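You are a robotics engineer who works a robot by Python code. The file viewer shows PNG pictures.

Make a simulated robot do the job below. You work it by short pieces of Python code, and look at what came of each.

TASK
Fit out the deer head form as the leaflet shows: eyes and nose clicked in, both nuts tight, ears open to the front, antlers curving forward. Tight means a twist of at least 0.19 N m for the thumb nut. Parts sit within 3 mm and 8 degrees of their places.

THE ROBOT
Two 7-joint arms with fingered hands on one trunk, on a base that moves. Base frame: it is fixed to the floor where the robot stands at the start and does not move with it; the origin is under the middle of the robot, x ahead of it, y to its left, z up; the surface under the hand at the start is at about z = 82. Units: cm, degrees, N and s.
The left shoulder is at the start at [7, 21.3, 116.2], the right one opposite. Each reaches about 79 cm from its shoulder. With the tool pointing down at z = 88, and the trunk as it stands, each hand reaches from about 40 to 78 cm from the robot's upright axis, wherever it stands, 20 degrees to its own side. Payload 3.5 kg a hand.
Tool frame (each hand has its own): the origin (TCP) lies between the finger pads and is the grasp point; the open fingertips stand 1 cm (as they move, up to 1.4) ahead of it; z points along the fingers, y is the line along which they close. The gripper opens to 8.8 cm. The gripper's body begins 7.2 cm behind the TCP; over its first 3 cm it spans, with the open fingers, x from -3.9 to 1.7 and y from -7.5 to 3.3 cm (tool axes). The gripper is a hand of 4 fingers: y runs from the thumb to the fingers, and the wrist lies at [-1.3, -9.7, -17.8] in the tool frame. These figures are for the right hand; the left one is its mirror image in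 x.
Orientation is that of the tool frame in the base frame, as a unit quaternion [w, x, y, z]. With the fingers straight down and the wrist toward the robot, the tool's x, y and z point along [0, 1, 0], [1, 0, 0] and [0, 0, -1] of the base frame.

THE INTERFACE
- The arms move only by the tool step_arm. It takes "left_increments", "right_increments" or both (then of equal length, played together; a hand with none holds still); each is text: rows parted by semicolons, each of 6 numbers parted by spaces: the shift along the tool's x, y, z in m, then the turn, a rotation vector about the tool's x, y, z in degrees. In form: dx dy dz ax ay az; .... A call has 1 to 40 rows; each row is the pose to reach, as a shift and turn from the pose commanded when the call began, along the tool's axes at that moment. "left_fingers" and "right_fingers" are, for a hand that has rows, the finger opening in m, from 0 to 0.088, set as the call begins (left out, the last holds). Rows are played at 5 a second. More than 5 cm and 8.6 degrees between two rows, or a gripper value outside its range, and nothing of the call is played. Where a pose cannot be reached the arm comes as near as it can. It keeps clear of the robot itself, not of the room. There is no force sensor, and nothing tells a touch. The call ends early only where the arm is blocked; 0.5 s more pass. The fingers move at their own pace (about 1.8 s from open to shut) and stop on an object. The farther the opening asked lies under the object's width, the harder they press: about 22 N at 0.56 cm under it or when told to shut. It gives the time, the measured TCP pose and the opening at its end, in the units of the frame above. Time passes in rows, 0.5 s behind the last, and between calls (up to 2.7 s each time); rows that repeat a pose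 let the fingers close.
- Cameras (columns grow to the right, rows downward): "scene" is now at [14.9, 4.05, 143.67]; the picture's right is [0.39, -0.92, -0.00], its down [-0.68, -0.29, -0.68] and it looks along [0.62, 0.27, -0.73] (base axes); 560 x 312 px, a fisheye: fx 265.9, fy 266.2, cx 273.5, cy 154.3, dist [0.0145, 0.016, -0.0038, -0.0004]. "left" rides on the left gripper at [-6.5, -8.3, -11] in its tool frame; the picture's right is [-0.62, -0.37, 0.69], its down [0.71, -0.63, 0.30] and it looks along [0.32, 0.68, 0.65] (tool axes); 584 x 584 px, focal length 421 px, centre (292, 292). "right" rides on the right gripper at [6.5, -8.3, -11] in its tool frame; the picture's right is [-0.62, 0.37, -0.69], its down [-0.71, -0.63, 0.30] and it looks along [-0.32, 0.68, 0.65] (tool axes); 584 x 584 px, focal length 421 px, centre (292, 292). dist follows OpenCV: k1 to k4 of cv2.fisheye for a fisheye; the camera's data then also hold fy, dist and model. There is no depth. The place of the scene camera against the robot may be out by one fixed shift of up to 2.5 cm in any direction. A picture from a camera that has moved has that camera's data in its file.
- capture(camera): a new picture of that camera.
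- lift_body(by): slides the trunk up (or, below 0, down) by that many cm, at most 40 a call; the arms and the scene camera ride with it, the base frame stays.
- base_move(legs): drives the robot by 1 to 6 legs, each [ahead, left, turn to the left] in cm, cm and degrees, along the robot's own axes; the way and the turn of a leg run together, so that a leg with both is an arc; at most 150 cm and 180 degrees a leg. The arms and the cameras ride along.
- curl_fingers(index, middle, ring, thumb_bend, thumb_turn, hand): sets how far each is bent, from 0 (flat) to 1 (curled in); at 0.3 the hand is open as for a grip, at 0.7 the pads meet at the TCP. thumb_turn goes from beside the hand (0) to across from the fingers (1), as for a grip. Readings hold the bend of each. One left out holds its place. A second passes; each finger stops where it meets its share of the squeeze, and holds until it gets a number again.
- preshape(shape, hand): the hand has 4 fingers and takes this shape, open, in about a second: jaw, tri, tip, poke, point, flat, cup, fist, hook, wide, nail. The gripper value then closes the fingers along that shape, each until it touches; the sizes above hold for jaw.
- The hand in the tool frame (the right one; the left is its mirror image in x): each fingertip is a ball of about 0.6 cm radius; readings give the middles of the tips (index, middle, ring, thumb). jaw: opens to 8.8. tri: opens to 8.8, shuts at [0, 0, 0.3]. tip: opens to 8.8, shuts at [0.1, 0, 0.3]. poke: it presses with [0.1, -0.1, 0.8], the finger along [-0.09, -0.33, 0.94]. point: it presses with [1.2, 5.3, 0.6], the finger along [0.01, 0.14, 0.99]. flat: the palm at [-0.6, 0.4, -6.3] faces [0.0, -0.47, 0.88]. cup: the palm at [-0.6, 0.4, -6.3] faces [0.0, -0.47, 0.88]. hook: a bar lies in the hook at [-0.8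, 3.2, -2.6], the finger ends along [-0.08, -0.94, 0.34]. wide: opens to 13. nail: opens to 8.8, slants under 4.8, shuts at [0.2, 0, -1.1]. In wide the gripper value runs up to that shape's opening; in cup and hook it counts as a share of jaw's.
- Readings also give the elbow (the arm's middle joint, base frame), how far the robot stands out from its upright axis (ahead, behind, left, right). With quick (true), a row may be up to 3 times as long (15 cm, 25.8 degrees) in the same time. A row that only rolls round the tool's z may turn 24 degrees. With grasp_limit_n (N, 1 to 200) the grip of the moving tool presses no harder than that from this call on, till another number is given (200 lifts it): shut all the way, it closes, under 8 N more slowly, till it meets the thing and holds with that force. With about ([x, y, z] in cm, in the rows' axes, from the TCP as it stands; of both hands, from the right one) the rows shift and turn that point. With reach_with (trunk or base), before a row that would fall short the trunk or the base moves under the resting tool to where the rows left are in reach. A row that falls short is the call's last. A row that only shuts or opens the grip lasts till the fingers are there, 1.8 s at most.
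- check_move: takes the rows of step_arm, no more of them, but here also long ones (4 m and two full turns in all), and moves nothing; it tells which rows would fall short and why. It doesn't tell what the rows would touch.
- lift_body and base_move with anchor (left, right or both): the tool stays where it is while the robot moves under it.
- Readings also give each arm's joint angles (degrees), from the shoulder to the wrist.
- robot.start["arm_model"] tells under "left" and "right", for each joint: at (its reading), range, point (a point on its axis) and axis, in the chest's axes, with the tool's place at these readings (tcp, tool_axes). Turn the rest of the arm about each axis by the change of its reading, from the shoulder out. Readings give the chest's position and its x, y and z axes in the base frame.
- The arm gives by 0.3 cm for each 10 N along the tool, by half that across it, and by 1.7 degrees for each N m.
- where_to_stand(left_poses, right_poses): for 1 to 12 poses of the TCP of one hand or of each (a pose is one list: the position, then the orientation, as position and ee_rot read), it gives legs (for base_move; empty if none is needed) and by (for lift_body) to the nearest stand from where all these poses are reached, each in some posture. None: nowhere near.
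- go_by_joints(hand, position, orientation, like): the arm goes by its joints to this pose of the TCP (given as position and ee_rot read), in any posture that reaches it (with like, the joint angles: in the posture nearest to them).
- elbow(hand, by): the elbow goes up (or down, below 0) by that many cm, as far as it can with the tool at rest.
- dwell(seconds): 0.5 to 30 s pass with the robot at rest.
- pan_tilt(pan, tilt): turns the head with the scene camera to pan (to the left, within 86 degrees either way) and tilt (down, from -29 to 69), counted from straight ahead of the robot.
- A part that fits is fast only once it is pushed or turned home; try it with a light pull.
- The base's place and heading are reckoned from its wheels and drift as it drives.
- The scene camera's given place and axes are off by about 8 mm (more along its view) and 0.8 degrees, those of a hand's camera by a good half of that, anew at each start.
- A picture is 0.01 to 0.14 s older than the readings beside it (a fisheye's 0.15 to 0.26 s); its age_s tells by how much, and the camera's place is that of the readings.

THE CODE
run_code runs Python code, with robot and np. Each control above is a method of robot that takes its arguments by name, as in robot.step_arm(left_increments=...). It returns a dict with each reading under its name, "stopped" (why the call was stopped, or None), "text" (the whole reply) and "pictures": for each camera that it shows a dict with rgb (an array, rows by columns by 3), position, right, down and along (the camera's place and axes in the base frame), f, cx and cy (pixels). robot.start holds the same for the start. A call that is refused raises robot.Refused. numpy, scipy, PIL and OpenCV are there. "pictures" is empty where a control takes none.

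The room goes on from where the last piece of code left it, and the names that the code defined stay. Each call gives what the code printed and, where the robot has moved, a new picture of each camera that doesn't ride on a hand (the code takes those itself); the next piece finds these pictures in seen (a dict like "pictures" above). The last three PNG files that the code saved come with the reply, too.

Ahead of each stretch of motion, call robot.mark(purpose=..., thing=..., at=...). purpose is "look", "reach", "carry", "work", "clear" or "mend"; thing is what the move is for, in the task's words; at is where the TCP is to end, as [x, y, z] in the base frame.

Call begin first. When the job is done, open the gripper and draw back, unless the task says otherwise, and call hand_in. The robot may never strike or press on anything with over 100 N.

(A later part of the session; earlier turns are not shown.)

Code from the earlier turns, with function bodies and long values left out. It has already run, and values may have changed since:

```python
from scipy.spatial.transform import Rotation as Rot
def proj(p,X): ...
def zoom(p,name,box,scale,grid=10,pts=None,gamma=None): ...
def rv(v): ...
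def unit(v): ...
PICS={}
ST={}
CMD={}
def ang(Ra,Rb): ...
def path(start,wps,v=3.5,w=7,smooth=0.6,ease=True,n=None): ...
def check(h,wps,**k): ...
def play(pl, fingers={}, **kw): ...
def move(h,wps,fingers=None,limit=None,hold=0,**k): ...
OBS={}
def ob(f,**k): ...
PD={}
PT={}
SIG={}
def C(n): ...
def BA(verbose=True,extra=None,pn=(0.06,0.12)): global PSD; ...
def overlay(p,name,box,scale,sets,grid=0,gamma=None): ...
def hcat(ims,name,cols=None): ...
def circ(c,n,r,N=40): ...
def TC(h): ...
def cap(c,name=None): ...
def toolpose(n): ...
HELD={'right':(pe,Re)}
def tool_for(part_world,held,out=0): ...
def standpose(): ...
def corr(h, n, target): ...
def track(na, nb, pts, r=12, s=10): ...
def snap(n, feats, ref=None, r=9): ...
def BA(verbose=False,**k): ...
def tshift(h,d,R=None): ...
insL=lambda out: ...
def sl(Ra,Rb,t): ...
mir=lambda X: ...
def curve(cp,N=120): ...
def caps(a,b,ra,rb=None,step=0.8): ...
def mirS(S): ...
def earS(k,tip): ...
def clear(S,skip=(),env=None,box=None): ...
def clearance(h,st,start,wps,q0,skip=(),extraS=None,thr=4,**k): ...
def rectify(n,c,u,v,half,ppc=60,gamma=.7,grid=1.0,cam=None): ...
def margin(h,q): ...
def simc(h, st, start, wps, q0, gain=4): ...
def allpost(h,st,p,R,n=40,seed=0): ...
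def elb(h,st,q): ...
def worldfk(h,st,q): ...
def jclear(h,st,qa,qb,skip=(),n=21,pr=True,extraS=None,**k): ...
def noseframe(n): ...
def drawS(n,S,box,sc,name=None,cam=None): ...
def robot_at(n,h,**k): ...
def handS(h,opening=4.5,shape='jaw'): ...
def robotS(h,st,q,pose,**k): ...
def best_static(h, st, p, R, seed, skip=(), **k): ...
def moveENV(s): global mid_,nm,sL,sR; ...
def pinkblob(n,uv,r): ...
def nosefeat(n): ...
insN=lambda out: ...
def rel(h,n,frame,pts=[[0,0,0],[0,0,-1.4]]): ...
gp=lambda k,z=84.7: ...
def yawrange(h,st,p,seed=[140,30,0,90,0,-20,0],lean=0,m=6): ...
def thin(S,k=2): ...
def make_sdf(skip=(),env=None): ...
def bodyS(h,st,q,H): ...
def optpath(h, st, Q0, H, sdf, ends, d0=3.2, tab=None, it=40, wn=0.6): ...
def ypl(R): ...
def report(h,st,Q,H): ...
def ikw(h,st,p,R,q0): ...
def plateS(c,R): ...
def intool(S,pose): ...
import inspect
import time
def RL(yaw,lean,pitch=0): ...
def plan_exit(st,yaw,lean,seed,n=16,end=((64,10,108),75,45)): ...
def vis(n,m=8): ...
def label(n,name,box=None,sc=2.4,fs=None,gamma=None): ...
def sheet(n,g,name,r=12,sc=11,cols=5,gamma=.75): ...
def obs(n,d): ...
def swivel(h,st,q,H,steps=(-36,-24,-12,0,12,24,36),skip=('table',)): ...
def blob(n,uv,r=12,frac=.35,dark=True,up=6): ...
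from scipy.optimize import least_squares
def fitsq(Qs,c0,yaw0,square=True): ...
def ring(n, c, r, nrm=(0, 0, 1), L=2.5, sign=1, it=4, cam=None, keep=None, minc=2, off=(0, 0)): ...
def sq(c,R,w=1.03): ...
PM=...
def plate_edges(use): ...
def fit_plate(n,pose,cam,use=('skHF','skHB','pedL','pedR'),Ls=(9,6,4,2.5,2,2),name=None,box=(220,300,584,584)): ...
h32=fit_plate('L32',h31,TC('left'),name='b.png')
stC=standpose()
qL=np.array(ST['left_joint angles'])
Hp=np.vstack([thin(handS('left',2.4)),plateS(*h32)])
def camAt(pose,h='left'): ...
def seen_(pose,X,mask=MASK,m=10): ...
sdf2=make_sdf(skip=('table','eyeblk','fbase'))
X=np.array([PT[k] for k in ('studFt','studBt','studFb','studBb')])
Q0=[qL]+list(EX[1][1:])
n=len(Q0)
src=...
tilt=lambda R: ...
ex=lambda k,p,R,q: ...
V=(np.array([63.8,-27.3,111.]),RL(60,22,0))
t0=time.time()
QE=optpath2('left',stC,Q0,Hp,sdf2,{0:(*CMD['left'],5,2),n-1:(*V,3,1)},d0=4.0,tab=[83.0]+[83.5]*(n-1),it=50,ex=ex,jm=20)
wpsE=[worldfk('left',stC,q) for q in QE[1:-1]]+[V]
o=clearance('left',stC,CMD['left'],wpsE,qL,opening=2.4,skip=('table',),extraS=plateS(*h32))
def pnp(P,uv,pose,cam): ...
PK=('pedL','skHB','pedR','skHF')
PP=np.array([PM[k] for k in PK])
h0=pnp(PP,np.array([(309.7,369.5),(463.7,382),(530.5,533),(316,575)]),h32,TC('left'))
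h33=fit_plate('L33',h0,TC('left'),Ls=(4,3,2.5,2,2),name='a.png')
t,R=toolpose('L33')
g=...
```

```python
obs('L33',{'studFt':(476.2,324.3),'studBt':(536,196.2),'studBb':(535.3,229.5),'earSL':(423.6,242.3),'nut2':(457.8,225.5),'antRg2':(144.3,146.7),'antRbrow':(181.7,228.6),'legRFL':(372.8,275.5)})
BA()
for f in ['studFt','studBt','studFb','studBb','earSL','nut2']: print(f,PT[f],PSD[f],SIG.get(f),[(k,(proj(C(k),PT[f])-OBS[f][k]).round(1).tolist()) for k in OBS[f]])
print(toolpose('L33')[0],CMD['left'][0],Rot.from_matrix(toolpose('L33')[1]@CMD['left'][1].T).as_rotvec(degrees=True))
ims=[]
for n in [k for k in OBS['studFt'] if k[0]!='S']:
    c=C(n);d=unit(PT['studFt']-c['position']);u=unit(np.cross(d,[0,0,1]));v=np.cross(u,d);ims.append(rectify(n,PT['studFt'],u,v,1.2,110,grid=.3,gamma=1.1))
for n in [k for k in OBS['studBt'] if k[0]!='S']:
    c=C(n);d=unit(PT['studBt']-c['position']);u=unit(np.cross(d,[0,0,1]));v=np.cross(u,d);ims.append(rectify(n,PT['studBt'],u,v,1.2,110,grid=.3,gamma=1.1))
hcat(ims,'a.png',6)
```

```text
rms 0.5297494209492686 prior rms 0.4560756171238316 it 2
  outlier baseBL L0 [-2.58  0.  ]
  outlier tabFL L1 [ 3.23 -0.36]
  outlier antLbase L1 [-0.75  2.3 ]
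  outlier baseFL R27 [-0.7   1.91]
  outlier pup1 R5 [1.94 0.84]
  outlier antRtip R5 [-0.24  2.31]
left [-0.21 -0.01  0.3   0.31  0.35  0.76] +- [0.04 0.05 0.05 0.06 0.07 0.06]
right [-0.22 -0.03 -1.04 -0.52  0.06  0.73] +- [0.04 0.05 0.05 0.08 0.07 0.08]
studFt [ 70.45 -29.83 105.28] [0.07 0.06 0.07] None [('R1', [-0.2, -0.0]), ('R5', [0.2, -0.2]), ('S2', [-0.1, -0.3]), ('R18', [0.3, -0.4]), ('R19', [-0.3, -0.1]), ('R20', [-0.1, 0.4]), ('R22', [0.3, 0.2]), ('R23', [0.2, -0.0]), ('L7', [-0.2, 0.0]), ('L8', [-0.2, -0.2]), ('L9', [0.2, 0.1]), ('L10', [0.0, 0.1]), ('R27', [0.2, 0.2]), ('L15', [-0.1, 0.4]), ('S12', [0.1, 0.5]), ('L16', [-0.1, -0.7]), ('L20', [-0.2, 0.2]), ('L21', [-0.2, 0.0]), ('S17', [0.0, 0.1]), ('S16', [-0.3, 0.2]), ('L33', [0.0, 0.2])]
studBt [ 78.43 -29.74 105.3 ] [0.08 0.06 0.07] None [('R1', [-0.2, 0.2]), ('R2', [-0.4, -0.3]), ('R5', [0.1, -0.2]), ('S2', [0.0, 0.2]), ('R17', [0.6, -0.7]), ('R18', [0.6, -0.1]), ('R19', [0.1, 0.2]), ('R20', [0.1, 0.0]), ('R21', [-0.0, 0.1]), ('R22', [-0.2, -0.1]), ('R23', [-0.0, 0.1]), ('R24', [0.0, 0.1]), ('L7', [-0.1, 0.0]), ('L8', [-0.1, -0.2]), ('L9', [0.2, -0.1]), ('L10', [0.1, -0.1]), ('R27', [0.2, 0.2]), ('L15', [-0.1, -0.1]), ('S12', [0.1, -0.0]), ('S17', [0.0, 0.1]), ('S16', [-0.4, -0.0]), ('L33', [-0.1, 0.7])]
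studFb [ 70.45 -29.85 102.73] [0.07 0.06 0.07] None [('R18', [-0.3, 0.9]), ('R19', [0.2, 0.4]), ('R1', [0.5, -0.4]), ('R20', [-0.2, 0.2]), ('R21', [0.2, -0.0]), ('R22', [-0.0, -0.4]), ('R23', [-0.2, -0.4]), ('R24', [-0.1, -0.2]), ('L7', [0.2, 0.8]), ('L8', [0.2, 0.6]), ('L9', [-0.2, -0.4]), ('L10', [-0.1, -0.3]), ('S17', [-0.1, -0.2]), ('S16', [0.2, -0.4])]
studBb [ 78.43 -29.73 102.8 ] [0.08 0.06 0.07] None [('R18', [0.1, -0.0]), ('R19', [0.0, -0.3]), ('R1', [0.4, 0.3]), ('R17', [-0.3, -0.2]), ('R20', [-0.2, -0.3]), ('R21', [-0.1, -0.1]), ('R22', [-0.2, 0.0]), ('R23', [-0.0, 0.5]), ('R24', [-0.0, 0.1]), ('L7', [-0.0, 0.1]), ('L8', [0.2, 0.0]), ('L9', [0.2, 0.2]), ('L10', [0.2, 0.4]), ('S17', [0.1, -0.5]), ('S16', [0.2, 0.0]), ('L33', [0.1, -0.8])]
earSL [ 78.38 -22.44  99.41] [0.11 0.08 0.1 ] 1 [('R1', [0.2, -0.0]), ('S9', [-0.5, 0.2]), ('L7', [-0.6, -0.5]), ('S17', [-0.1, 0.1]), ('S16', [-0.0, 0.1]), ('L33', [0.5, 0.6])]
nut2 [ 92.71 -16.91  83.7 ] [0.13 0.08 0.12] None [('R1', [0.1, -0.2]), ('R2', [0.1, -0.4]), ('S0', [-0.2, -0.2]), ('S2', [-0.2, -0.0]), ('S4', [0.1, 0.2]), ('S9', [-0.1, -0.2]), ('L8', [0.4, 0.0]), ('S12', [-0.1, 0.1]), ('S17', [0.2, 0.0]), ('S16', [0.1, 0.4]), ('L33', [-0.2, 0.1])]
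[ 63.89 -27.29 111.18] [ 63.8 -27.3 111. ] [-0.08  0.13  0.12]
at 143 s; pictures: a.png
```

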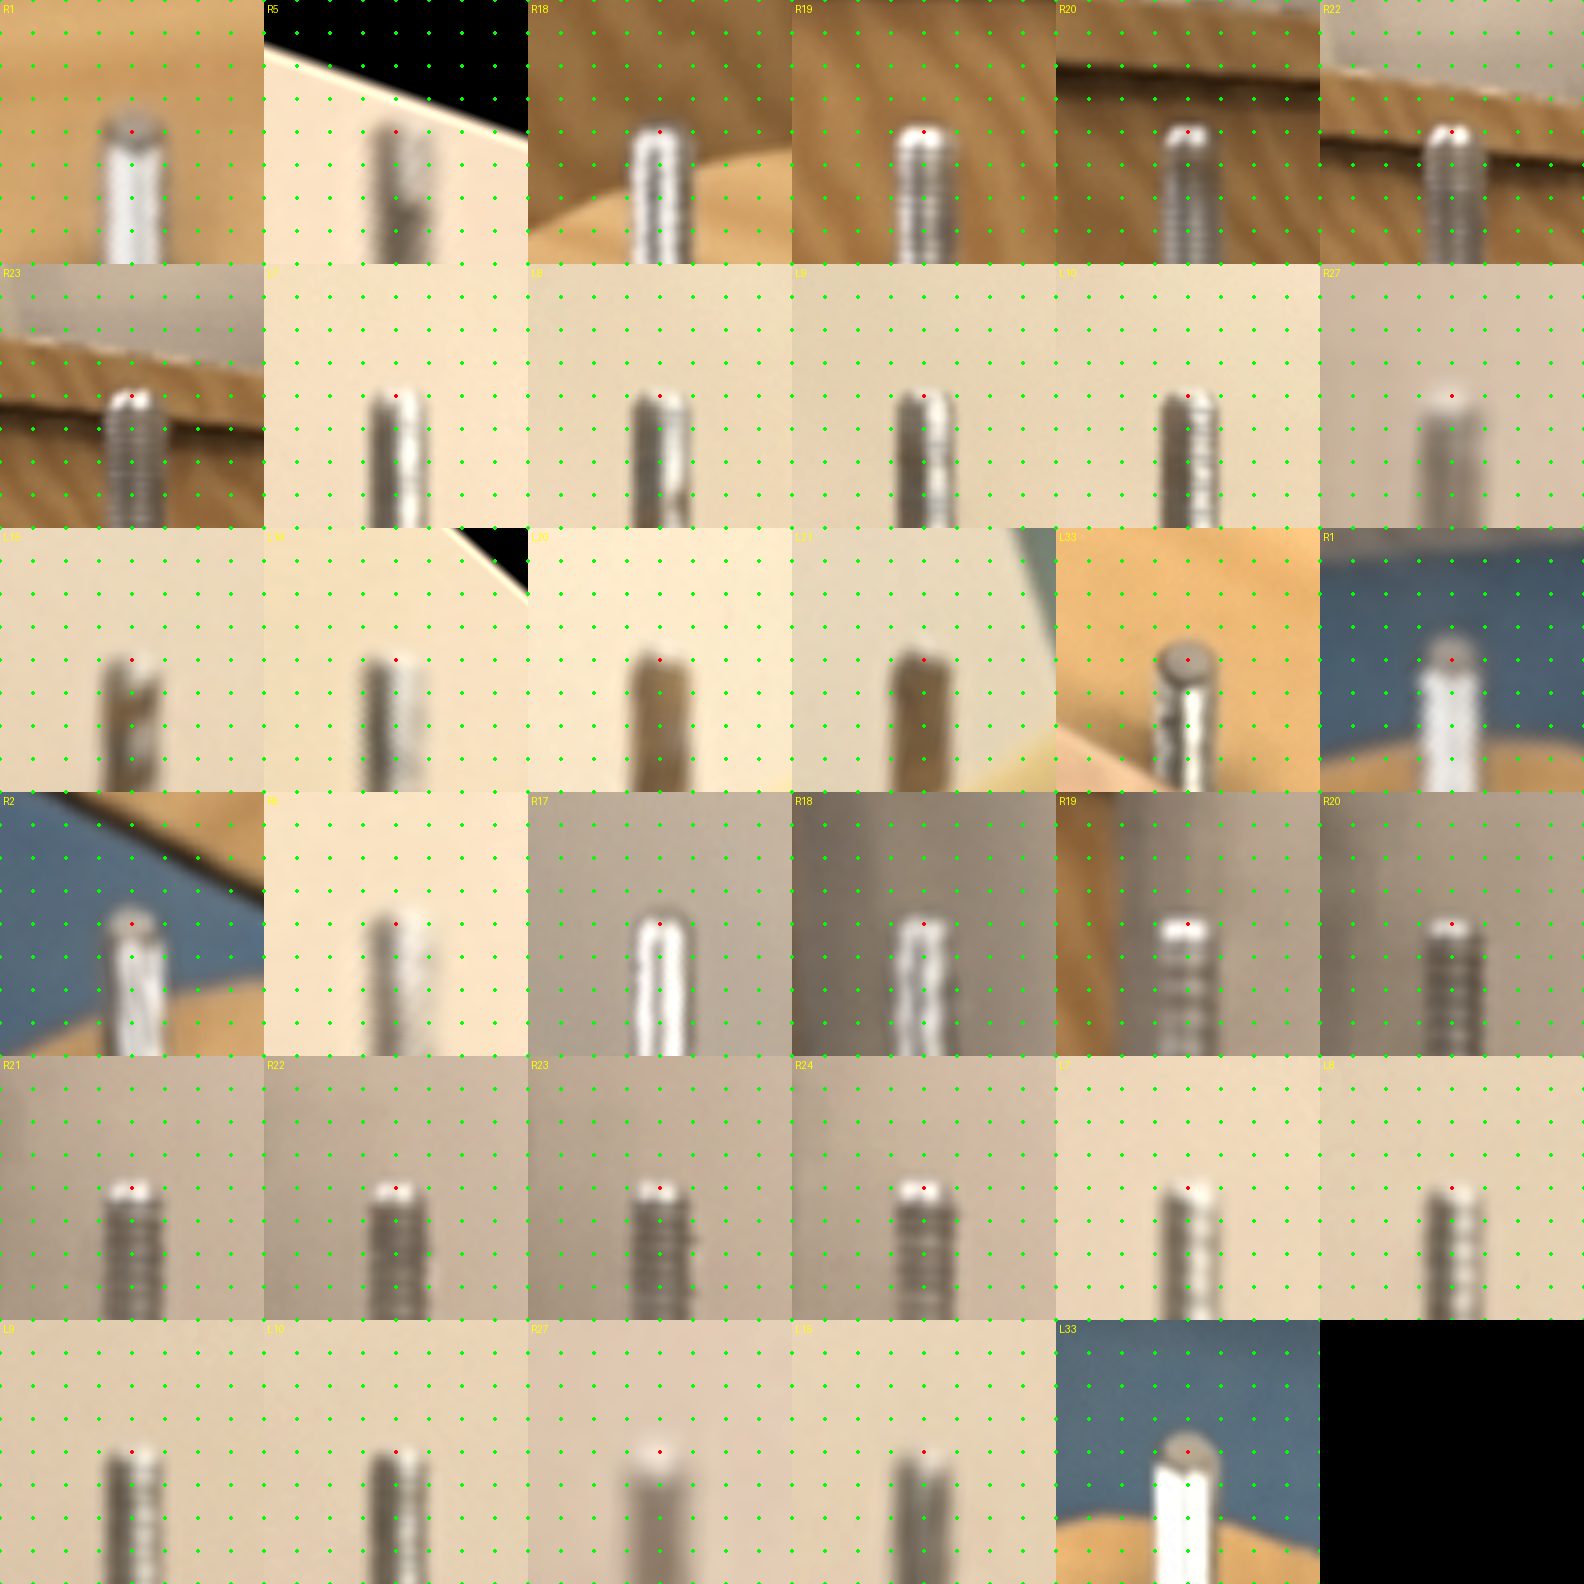

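```python
HELD['left']=h33
def studframe():
    F=(PT['studFt']+PT['studFb'])/2;B=(PT['studBt']+PT['studBb'])/2;c=(F+B)/2;c[2]=(PT['studFt'][2]+PT['studBt'][2])/2
    return c,rv([0,0,np.degrees(np.arctan2(*(B-F)[[1,0]]))])
cS,RS_=studframe();TH=1.18
def plate_at(gap,held=None): return tool_for((cS+[0,0,gap+TH],RS_),held or HELD['left'])
hv=plate_at(0.9);print(hv[0],ypl(hv[1]))
qL=np.array(ST['left_joint angles']);stC=standpose()
w=[(np.array([68.5,-26.8,110.9]),sl(CMD['left'][1],hv[1],.7)),(hv[0]+[-1.5,0,.7],hv[1]),hv]
for p,R in path(CMD['left'],w,v=2.2,w=5):
    S=plateS(p+R@h33[0],R@h33[1]);print(round((S[:,2]-S[:,3]).min(),1),end=' ')
o=clearance('left',stC,CMD['left'],w,qL,opening=2.4,skip=('table',),extraS=plateS(*h33))
print(o[-1][0].round());r=check('left',w,v=2.2,w=5);assert 'every row' in r['text']
move('left',w,v=2.2,w=5)
cap('left','L34');cap('scene','S21')
h34=fit_plate('L34',h33,TC('left'))
t,R=toolpose('L34');print(h34[0],'turn in grip (world axes)',R@Rot.from_matrix(h34[1]@h33[1].T).as_rotvec(degrees=True))
label('L34','a.png',sc=2.2,fs=['studFt','studBt','earSL','earSR','nut2','nut1','legRFL','shelfRt','tabBR','antRg2','baseBL']);zoom(PICS['S21'],'b.png',(300,60,460,200),8,grid=0)
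```

```text
[ 74.54 -26.02 108.98] [67.97 -0.51 38.59]
106.7 107.1 107.4 107.3 106.9 106.5 106.2 clearance {('held', 'form'): (1.0, 5)} of 6 ik err 0.0
[153.  -5.  10. 113.  53. -16. 105.]
7 rows: every row is in reach
left fingertips at the last pose, as now bent (base frame): [[79.7, 4.7, 109.3], [78.4, 4.9, 108.4], [73.9, 2.9, 112.1], [79.2, 1.2, 109.1]]
left at [ 74.58 -25.95 109.08] err [0.04 0.08 0.1 ] rot err [-0.1   0.09 -0.06] open 2.15 q [153.6, -4.1, 10.3, 113.9, 53.1, -15.7, 105.3]
L34 edges 104 rms px 0.12 bias [ 0.27  0.05  0.38 -0.13] sd [0.   0.   0.01 0.08 0.06 0.07]
[ 0.24 -3.58  2.04] turn in grip (world axes) [-0.02  0.9  -2.04]
at 144 s; pictures: scene, a.png, b.png
```

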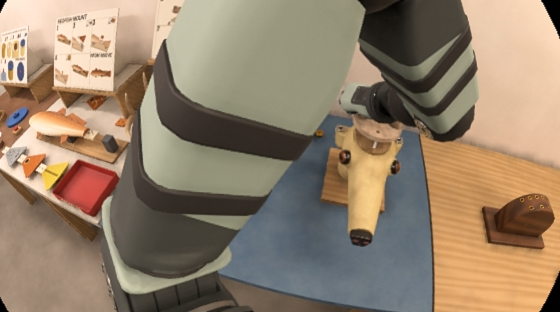

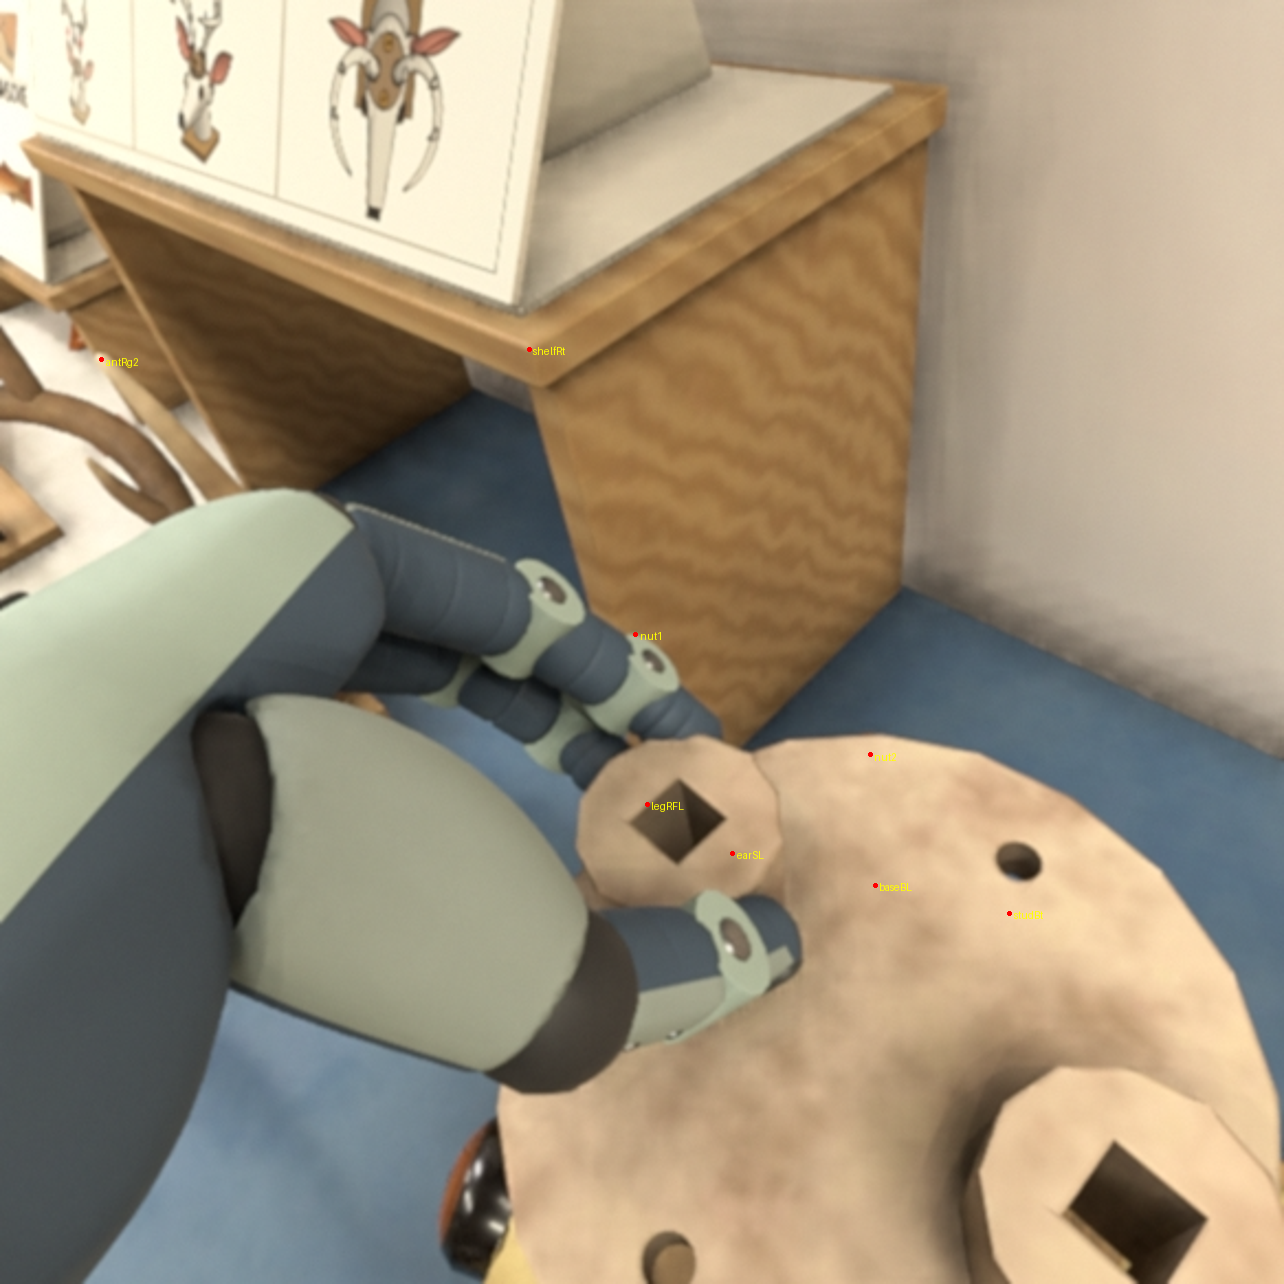

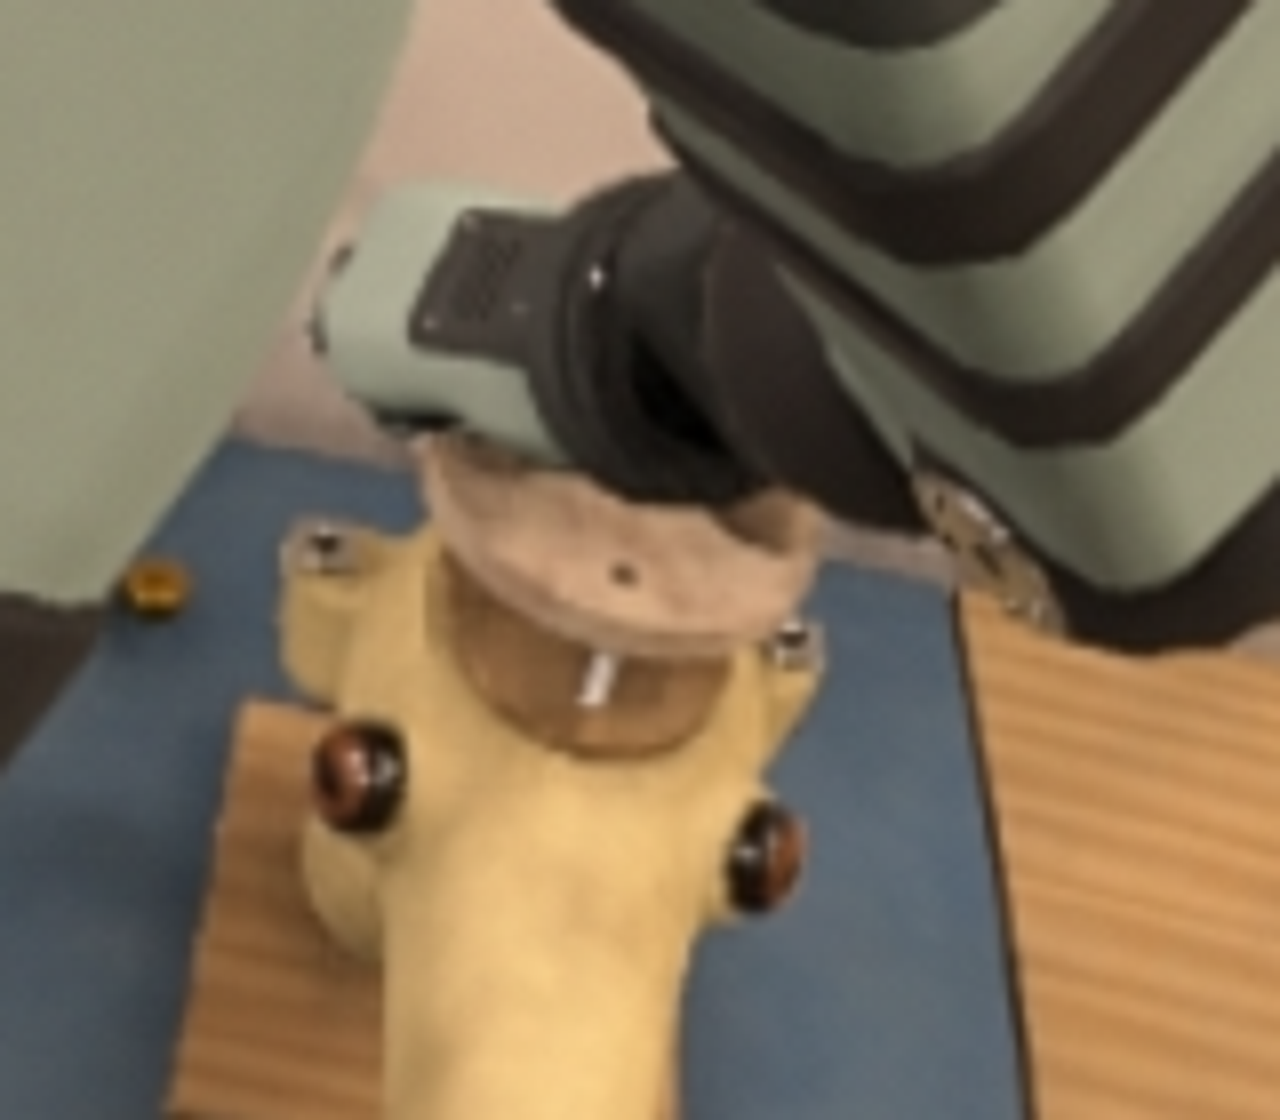

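```python
h34=fit_plate('L34',h34,TC('left'),Ls=(3,2,2,2),name='a.png')
def plate_rel(n,hp):
    t,R=toolpose(n);p,Rw=t+R@hp[0],R@hp[1];cS,RS_=studframe()
    print(n,'hole bottoms minus stud tips: F',(p+Rw@[-3.99,0,-TH]-cS-RS_@[-3.99,0,0]).round(3),'B',(p+Rw@[3.99,0,-TH]-cS-RS_@[3.99,0,0]).round(3),'rot',Rot.from_matrix(RS_.T@Rw).as_rotvec(degrees=True).round(2));return p,Rw
pw=plate_rel('L34',h34)
g={'antRg2':(45,162),'shelfRb':(248,175.3),'shelfRt':(240,157),'legRBb':(410,266),'shelfBRt':(430.3,39.3),'leafBR':(235.5,139),'legLBb':(214.5,177)}
g2={'shelfRb':(302,103),'shelfRt':(295,88),'legRBb':(449,160.5),'leafBR':(283,77),'legLBb':(242.5,148.5)}
ims=sheet('L34',g,None,r=12,sc=11)+sheet('L33',g2,None,r=12,sc=11);hcat(ims,'b.png',5)
uv=blob('S21',(377.5,131.2),r=5);print(uv,proj(C('S21'),pw[0]+pw[1]@[-3.99,0,0]), track('S17','S21',[(340,128),(361,236),(345,157),(396,167),(374,146)],r=4,s=3))
```

```text
L34 edges 104 rms px 0.13 bias [ 0.46  0.03  0.37 -0.13] sd [0.   0.   0.01 0.08 0.06 0.07]
L34 hole bottoms minus stud tips: F [-0.19  0.3   1.01] B [-0.19  0.01  0.87] rot [-0.    1.01 -2.09]
(np.float64(377.54876893939394), np.float64(131.2817234848485)) [378.16 130.04] [[-0.1   0.03  0.91]
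 [-0.65  0.    0.97]
 [-0.16  0.09  0.98]
 [ 0.01  0.05  0.98]
 [-0.22 -0.08  0.87]]
at 144 s; pictures: a.png, b.png
```

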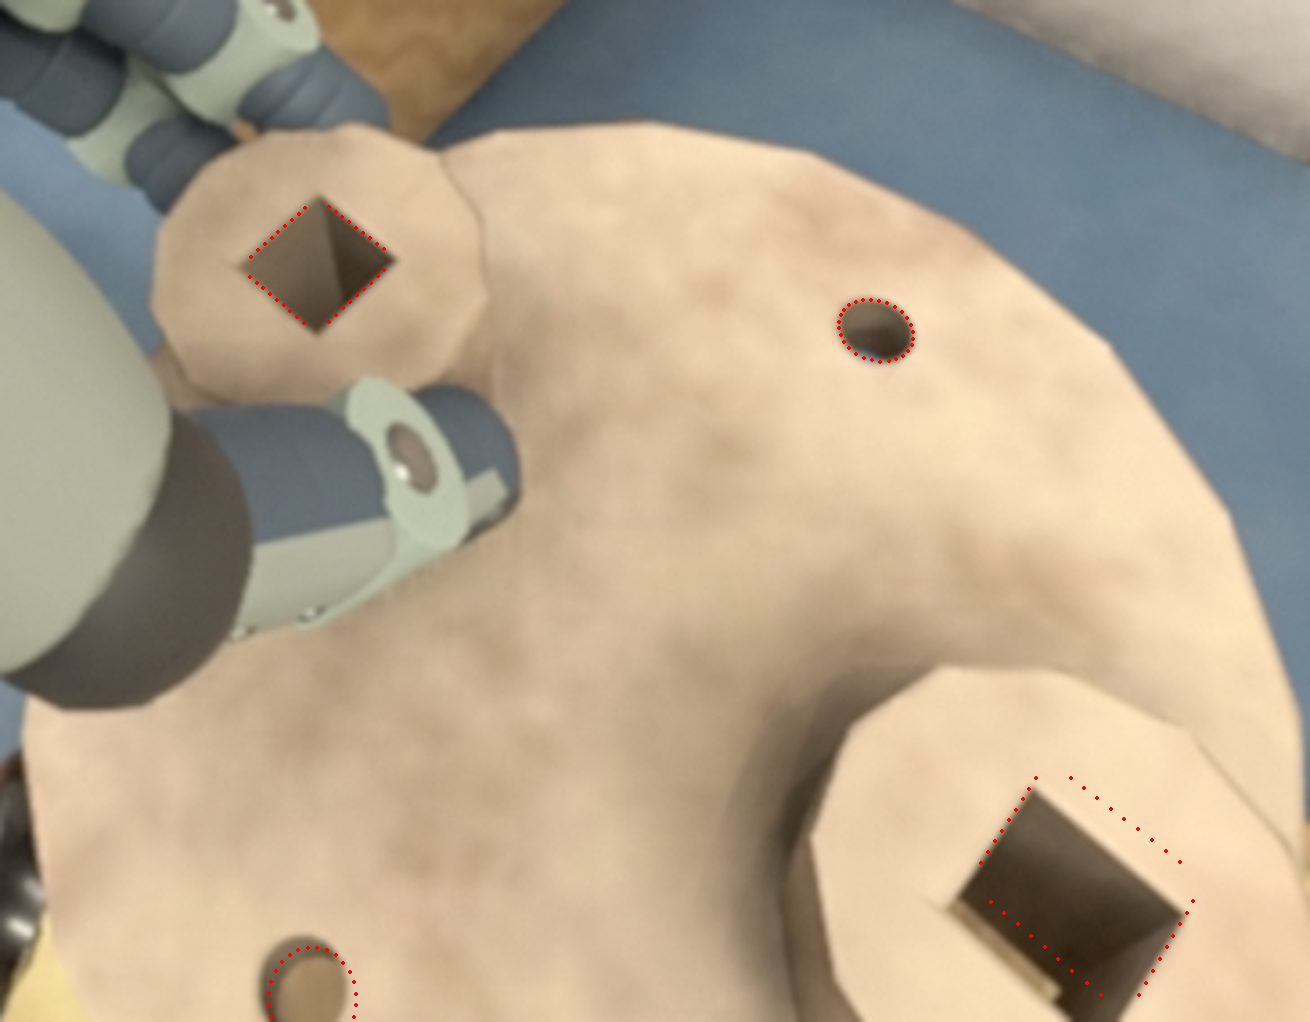

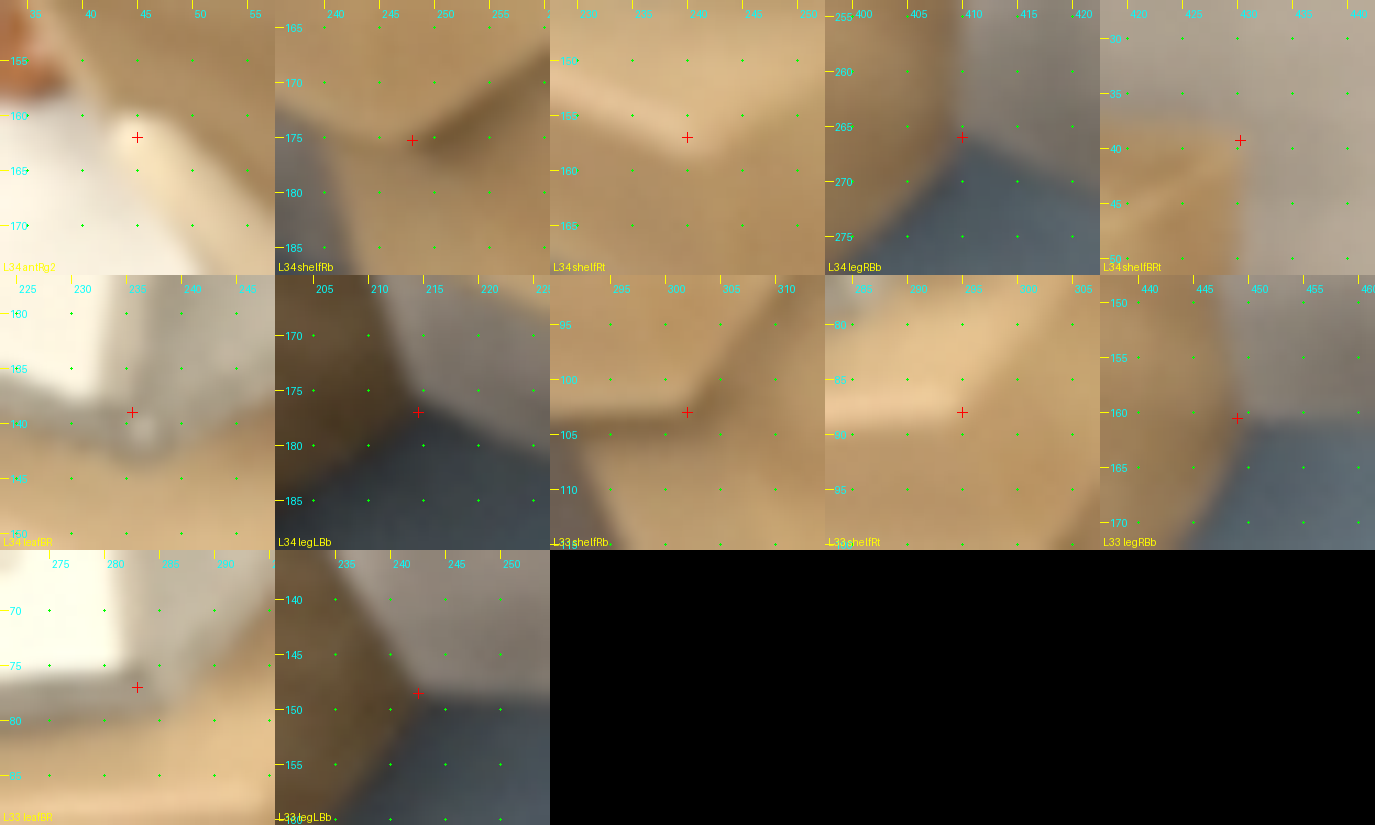

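```python
h0=pnp(PP,np.array([(307.7,373),(463,391.3),(515.5,552.5),(303.8,573.5)]),h32,TC('left'))
h34=fit_plate('L34',h0,TC('left'),Ls=(3,2.5,2,2),name='a.png')
obs('L34',{'antRg2':(45.2,162),'shelfRb':(248,175.3),'shelfRt':(240.6,157.5),'legRBb':(409.7,266),'leafBR':(232.5,138.6),'legLBb':(214.3,176)})
obs('L33',{'shelfRb':(302,103),'shelfRt':(295.2,88),'legRBb':(449.5,160.7),'leafBR':(282,75.6),'legLBb':(242.7,148.4)})
ob('legLBb',L29=(361.5,242.5),L30=(390,235.5),L31=(359.5,210.5),L28=(492.5,212.5))
BA();HELD['left']=h34
pw=plate_rel('L34',h34);print(proj(C('S21'),pw[0]+pw[1]@[-3.99,0,0]))
t,R=toolpose('L34');print(t,CMD['left'][0],'turn in grip',R@Rot.from_matrix(h34[1]@h33[1].T).as_rotvec(degrees=True),PD['L34'])
for f in ('shelfRb','shelfRt','legRBb','leafBR','legLBb','antRg2'): print(f,PT[f],PSD[f],[(k,(proj(C(k),PT[f])-OBS[f][k]).round(1).tolist()) for k in OBS[f] if k[0]=='L'])
```

```text
L34 edges 114 rms px 0.05 bias [ 0.24 -0.05  0.14  0.46] sd [0.   0.   0.01 0.07 0.05 0.04]
rms 0.5252398122703031 prior rms 0.45815054239504704 it 3
  outlier baseBL L0 [-2.57  0.  ]
  outlier tabFL L1 [ 3.21 -0.35]
  outlier antLbase L1 [-0.75  2.31]
  outlier baseFL R27 [-0.66  1.9 ]
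  outlier pup1 R5 [1.95 0.85]
  outlier antRtip R5 [-0.25  2.3 ]
left [-0.2  -0.    0.3   0.34  0.35  0.75] +- [0.04 0.05 0.05 0.06 0.06 0.06]
right [-0.22 -0.02 -1.04 -0.52  0.06  0.73] +- [0.04 0.05 0.05 0.08 0.07 0.08]
L34 hole bottoms minus stud tips: F [-0.15  0.49  0.69] B [-0.16  0.03  0.84] rot [ 2.61 -1.18 -3.3 ]
[377.07 131.04]
[ 74.62 -25.91 109.1 ] [ 74.54 -26.02 108.98] turn in grip [ 2.68 -1.25 -3.24] [-0.   -0.01 -0.03  0.01 -0.04 -0.02]
shelfRb [ 83.81 -11.05 107.14] [0.24 0.31 0.22] [('L34', [-0.0, -0.0]), ('L33', [0.0, 0.0])]
shelfRt [ 83.29 -11.57 108.84] [0.07 0.07 0.07] [('L34', [0.2, 0.3]), ('L33', [-0.5, -0.3])]
legRBb [104.62 -10.62  82.29] [1.14 0.68 1.18] [('L34', [-0.1, -0.1]), ('L33', [0.1, 0.0])]
leafBR [ 84.01 -10.08 109.41] [0.24 0.32 0.19] [('L34', [-0.0, -0.1]), ('L33', [0.1, 0.1])]
legLBb [104.03  31.34  82.42] [0.16 0.19 0.19] [('L34', [0.1, -0.4]), ('L33', [0.1, -0.6]), ('L29', [0.2, -0.4]), ('L30', [-0.3, 0.1]), ('L31', [0.2, 0.2]), ('L28', [-0.5, 0.1])]
antRg2 [ 74.72  -1.92 110.11] [0.06 0.07 0.06] [('L0', [0.6, -0.3]), ('L33', [0.1, 0.0]), ('L34', [-0.1, 0.2])]
at 144 s; pictures: a.png
```

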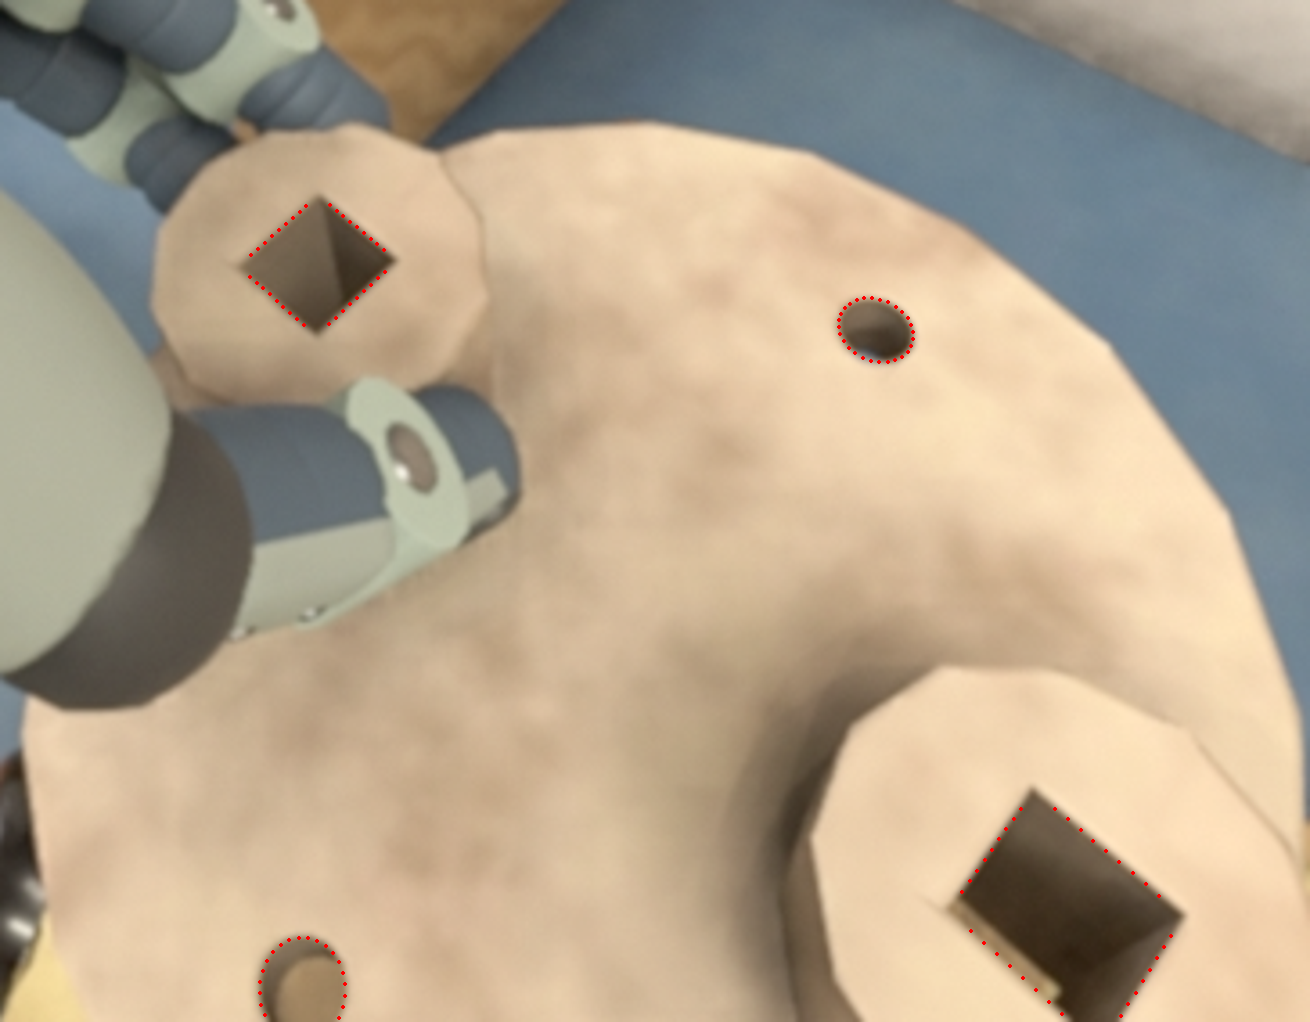

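```python
tg=corr('left','L34',plate_at(0.25));print(tg[0]-CMD['left'][0],ang(tg[1],CMD['left'][1]))
move('left',[tg],n=3)
cap('left','L35');cap('scene','S22')
h35=fit_plate('L35',h34,TC('left'),Ls=(5,4,3,2,2))
snap('L35',['antRg2','shelfRb','shelfRt','legRBb','leafBR','legLBb'],'L34')
import io,contextlib
def qBA():
    b=io.StringIO()
    with contextlib.redirect_stdout(b): BA()
    old=('baseBL L0','tabFL L1','antLbase L1','baseFL R27','pup1 R5','antRtip R5')
    print('\n'.join(l for l in b.getvalue().split('\n') if l.startswith('rms') or ('outlier' in l and not any(o in l for o in old))))
qBA();HELD['left']=h35
pw=plate_rel('L35',h35);t,R=toolpose('L35');print(t,CMD['left'][0],'turn in grip',R@Rot.from_matrix(h35[1]@h34[1].T).as_rotvec(degrees=True))
def holeview(n,pw,name):
    cam=C(n);ims=[]
    for x,f in ((-3.99,'studFt'),(3.99,'studBt')):
        u,v=proj(cam,pw[0]+pw[1]@[x,0,0]);box=(u-22,min(v-22,540),u+22,min(v+22,584))
        ims+=[zoom(PICS[n],None,box,15,0,gamma=.6),overlay(PICS[n],None,box,15,[proj(cam,circ(pw[0]+pw[1]@[x,0,-TH],pw[1][:,2],.35)),proj(cam,circ(PT[f],[0,0,1],.21)),proj(cam,circ(PT[f]-[0,0,.09],[0,0,1],.29))],gamma=.6)]
    hcat(ims,name,2)
holeview('L35',pw,'a.png');print(blob('S22',proj(C('S22'),pw[0]+pw[1]@[-3.99,0,0]),r=5),proj(C('S22'),pw[0]+pw[1]@[-3.99,0,0]))
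```

```text
[-0.02 -0.13 -0.71] 4.350375956135927
left at [ 74.75 -26.16 108.4 ] err [ 0.23 -0.01  0.13] rot err [ 0.02  0.05 -0.04] open 2.15 q [152.4, -3.5, 10.8, 112.3, 53.3, -18.0, 108.0]
L35 edges 114 rms px 0.09 bias [ 0.21 -0.09  0.16  0.46] sd [0.   0.   0.01 0.07 0.05 0.04]
rms 0.5265529544686401 prior rms 0.4617749815249858 it 4
L35 hole bottoms minus stud tips: F [ 0.   -0.09  0.28] B [ 0.   -0.09  0.31] rot [ 0.18 -0.19 -0.04]
[ 74.64 -26.11 108.48] [ 74.52 -26.15 108.27] turn in grip [ 0.02 -0.07  0.01]
(np.float64(378.7520512820513), np.float64(132.3653846153846)) [379.06 132.45]
at 145 s; pictures: scene, a.png
```

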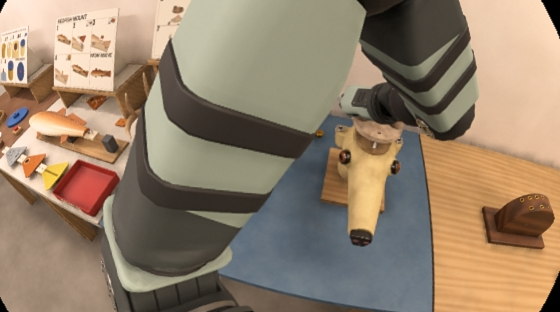

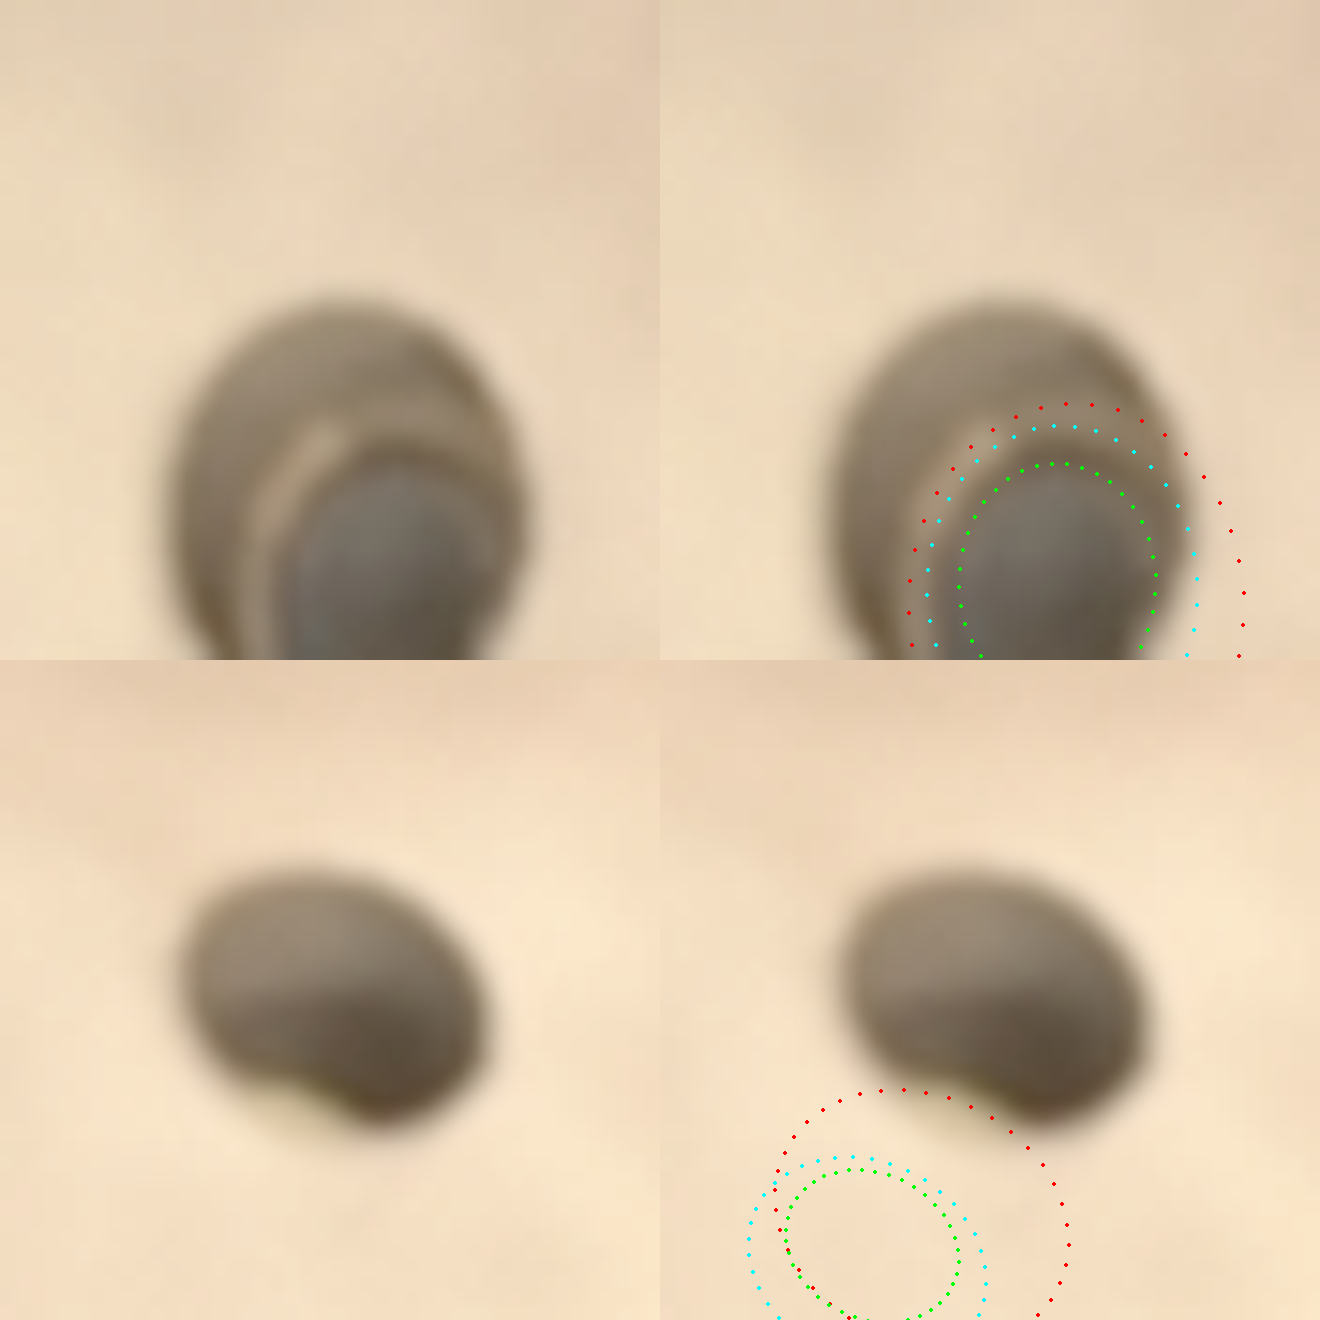

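```python
a_=corr('left','L35',plate_at(0.12));b_=corr('left','L35',plate_at(-0.45))
play({'left':[a_,a_,((a_[0]+b_[0])/2,b_[1]),b_]})
cap('left','L36');cap('scene','S23')
h36=fit_plate('L36',h35,TC('left'),Ls=(5,4,3,2,2))
snap('L36',['antRg2','shelfRb','shelfRt','legRBb','leafBR','legLBb'],'L35');qBA()
pw=plate_rel('L36',h36);t,R=toolpose('L36');print(t,CMD['left'][0],'moved in grip',R@(h36[0]-h35[0]),R@Rot.from_matrix(h36[1]@h35[1].T).as_rotvec(degrees=True))
holeview('L36',pw,'a.png')
```

```text
left at [ 74.59 -26.17 107.62] err [ 0.11 -0.09  0.14] rot err [-0.09  0.24  0.05] open 2.15 q [151.7, -2.9, 10.8, 112.9, 52.9, -17.0, 108.9]
L36 edges 115 rms px 0.08 bias [0.23 0.04 0.18 0.4 ] sd [0.   0.   0.01 0.07 0.05 0.04]
rms 0.5287649921715499 prior rms 0.46298230636390236 it 4
L36 hole bottoms minus stud tips: F [-0.15 -0.09 -0.39] B [-0.15 -0.08 -0.43] rot [-0.17  0.28  0.02]
[ 74.53 -26.1  107.75] [ 74.48 -26.08 107.48] moved in grip [ 0.    0.01 -0.  ] [-0.03  0.13  0.07]
at 146 s; pictures: scene, a.png
```

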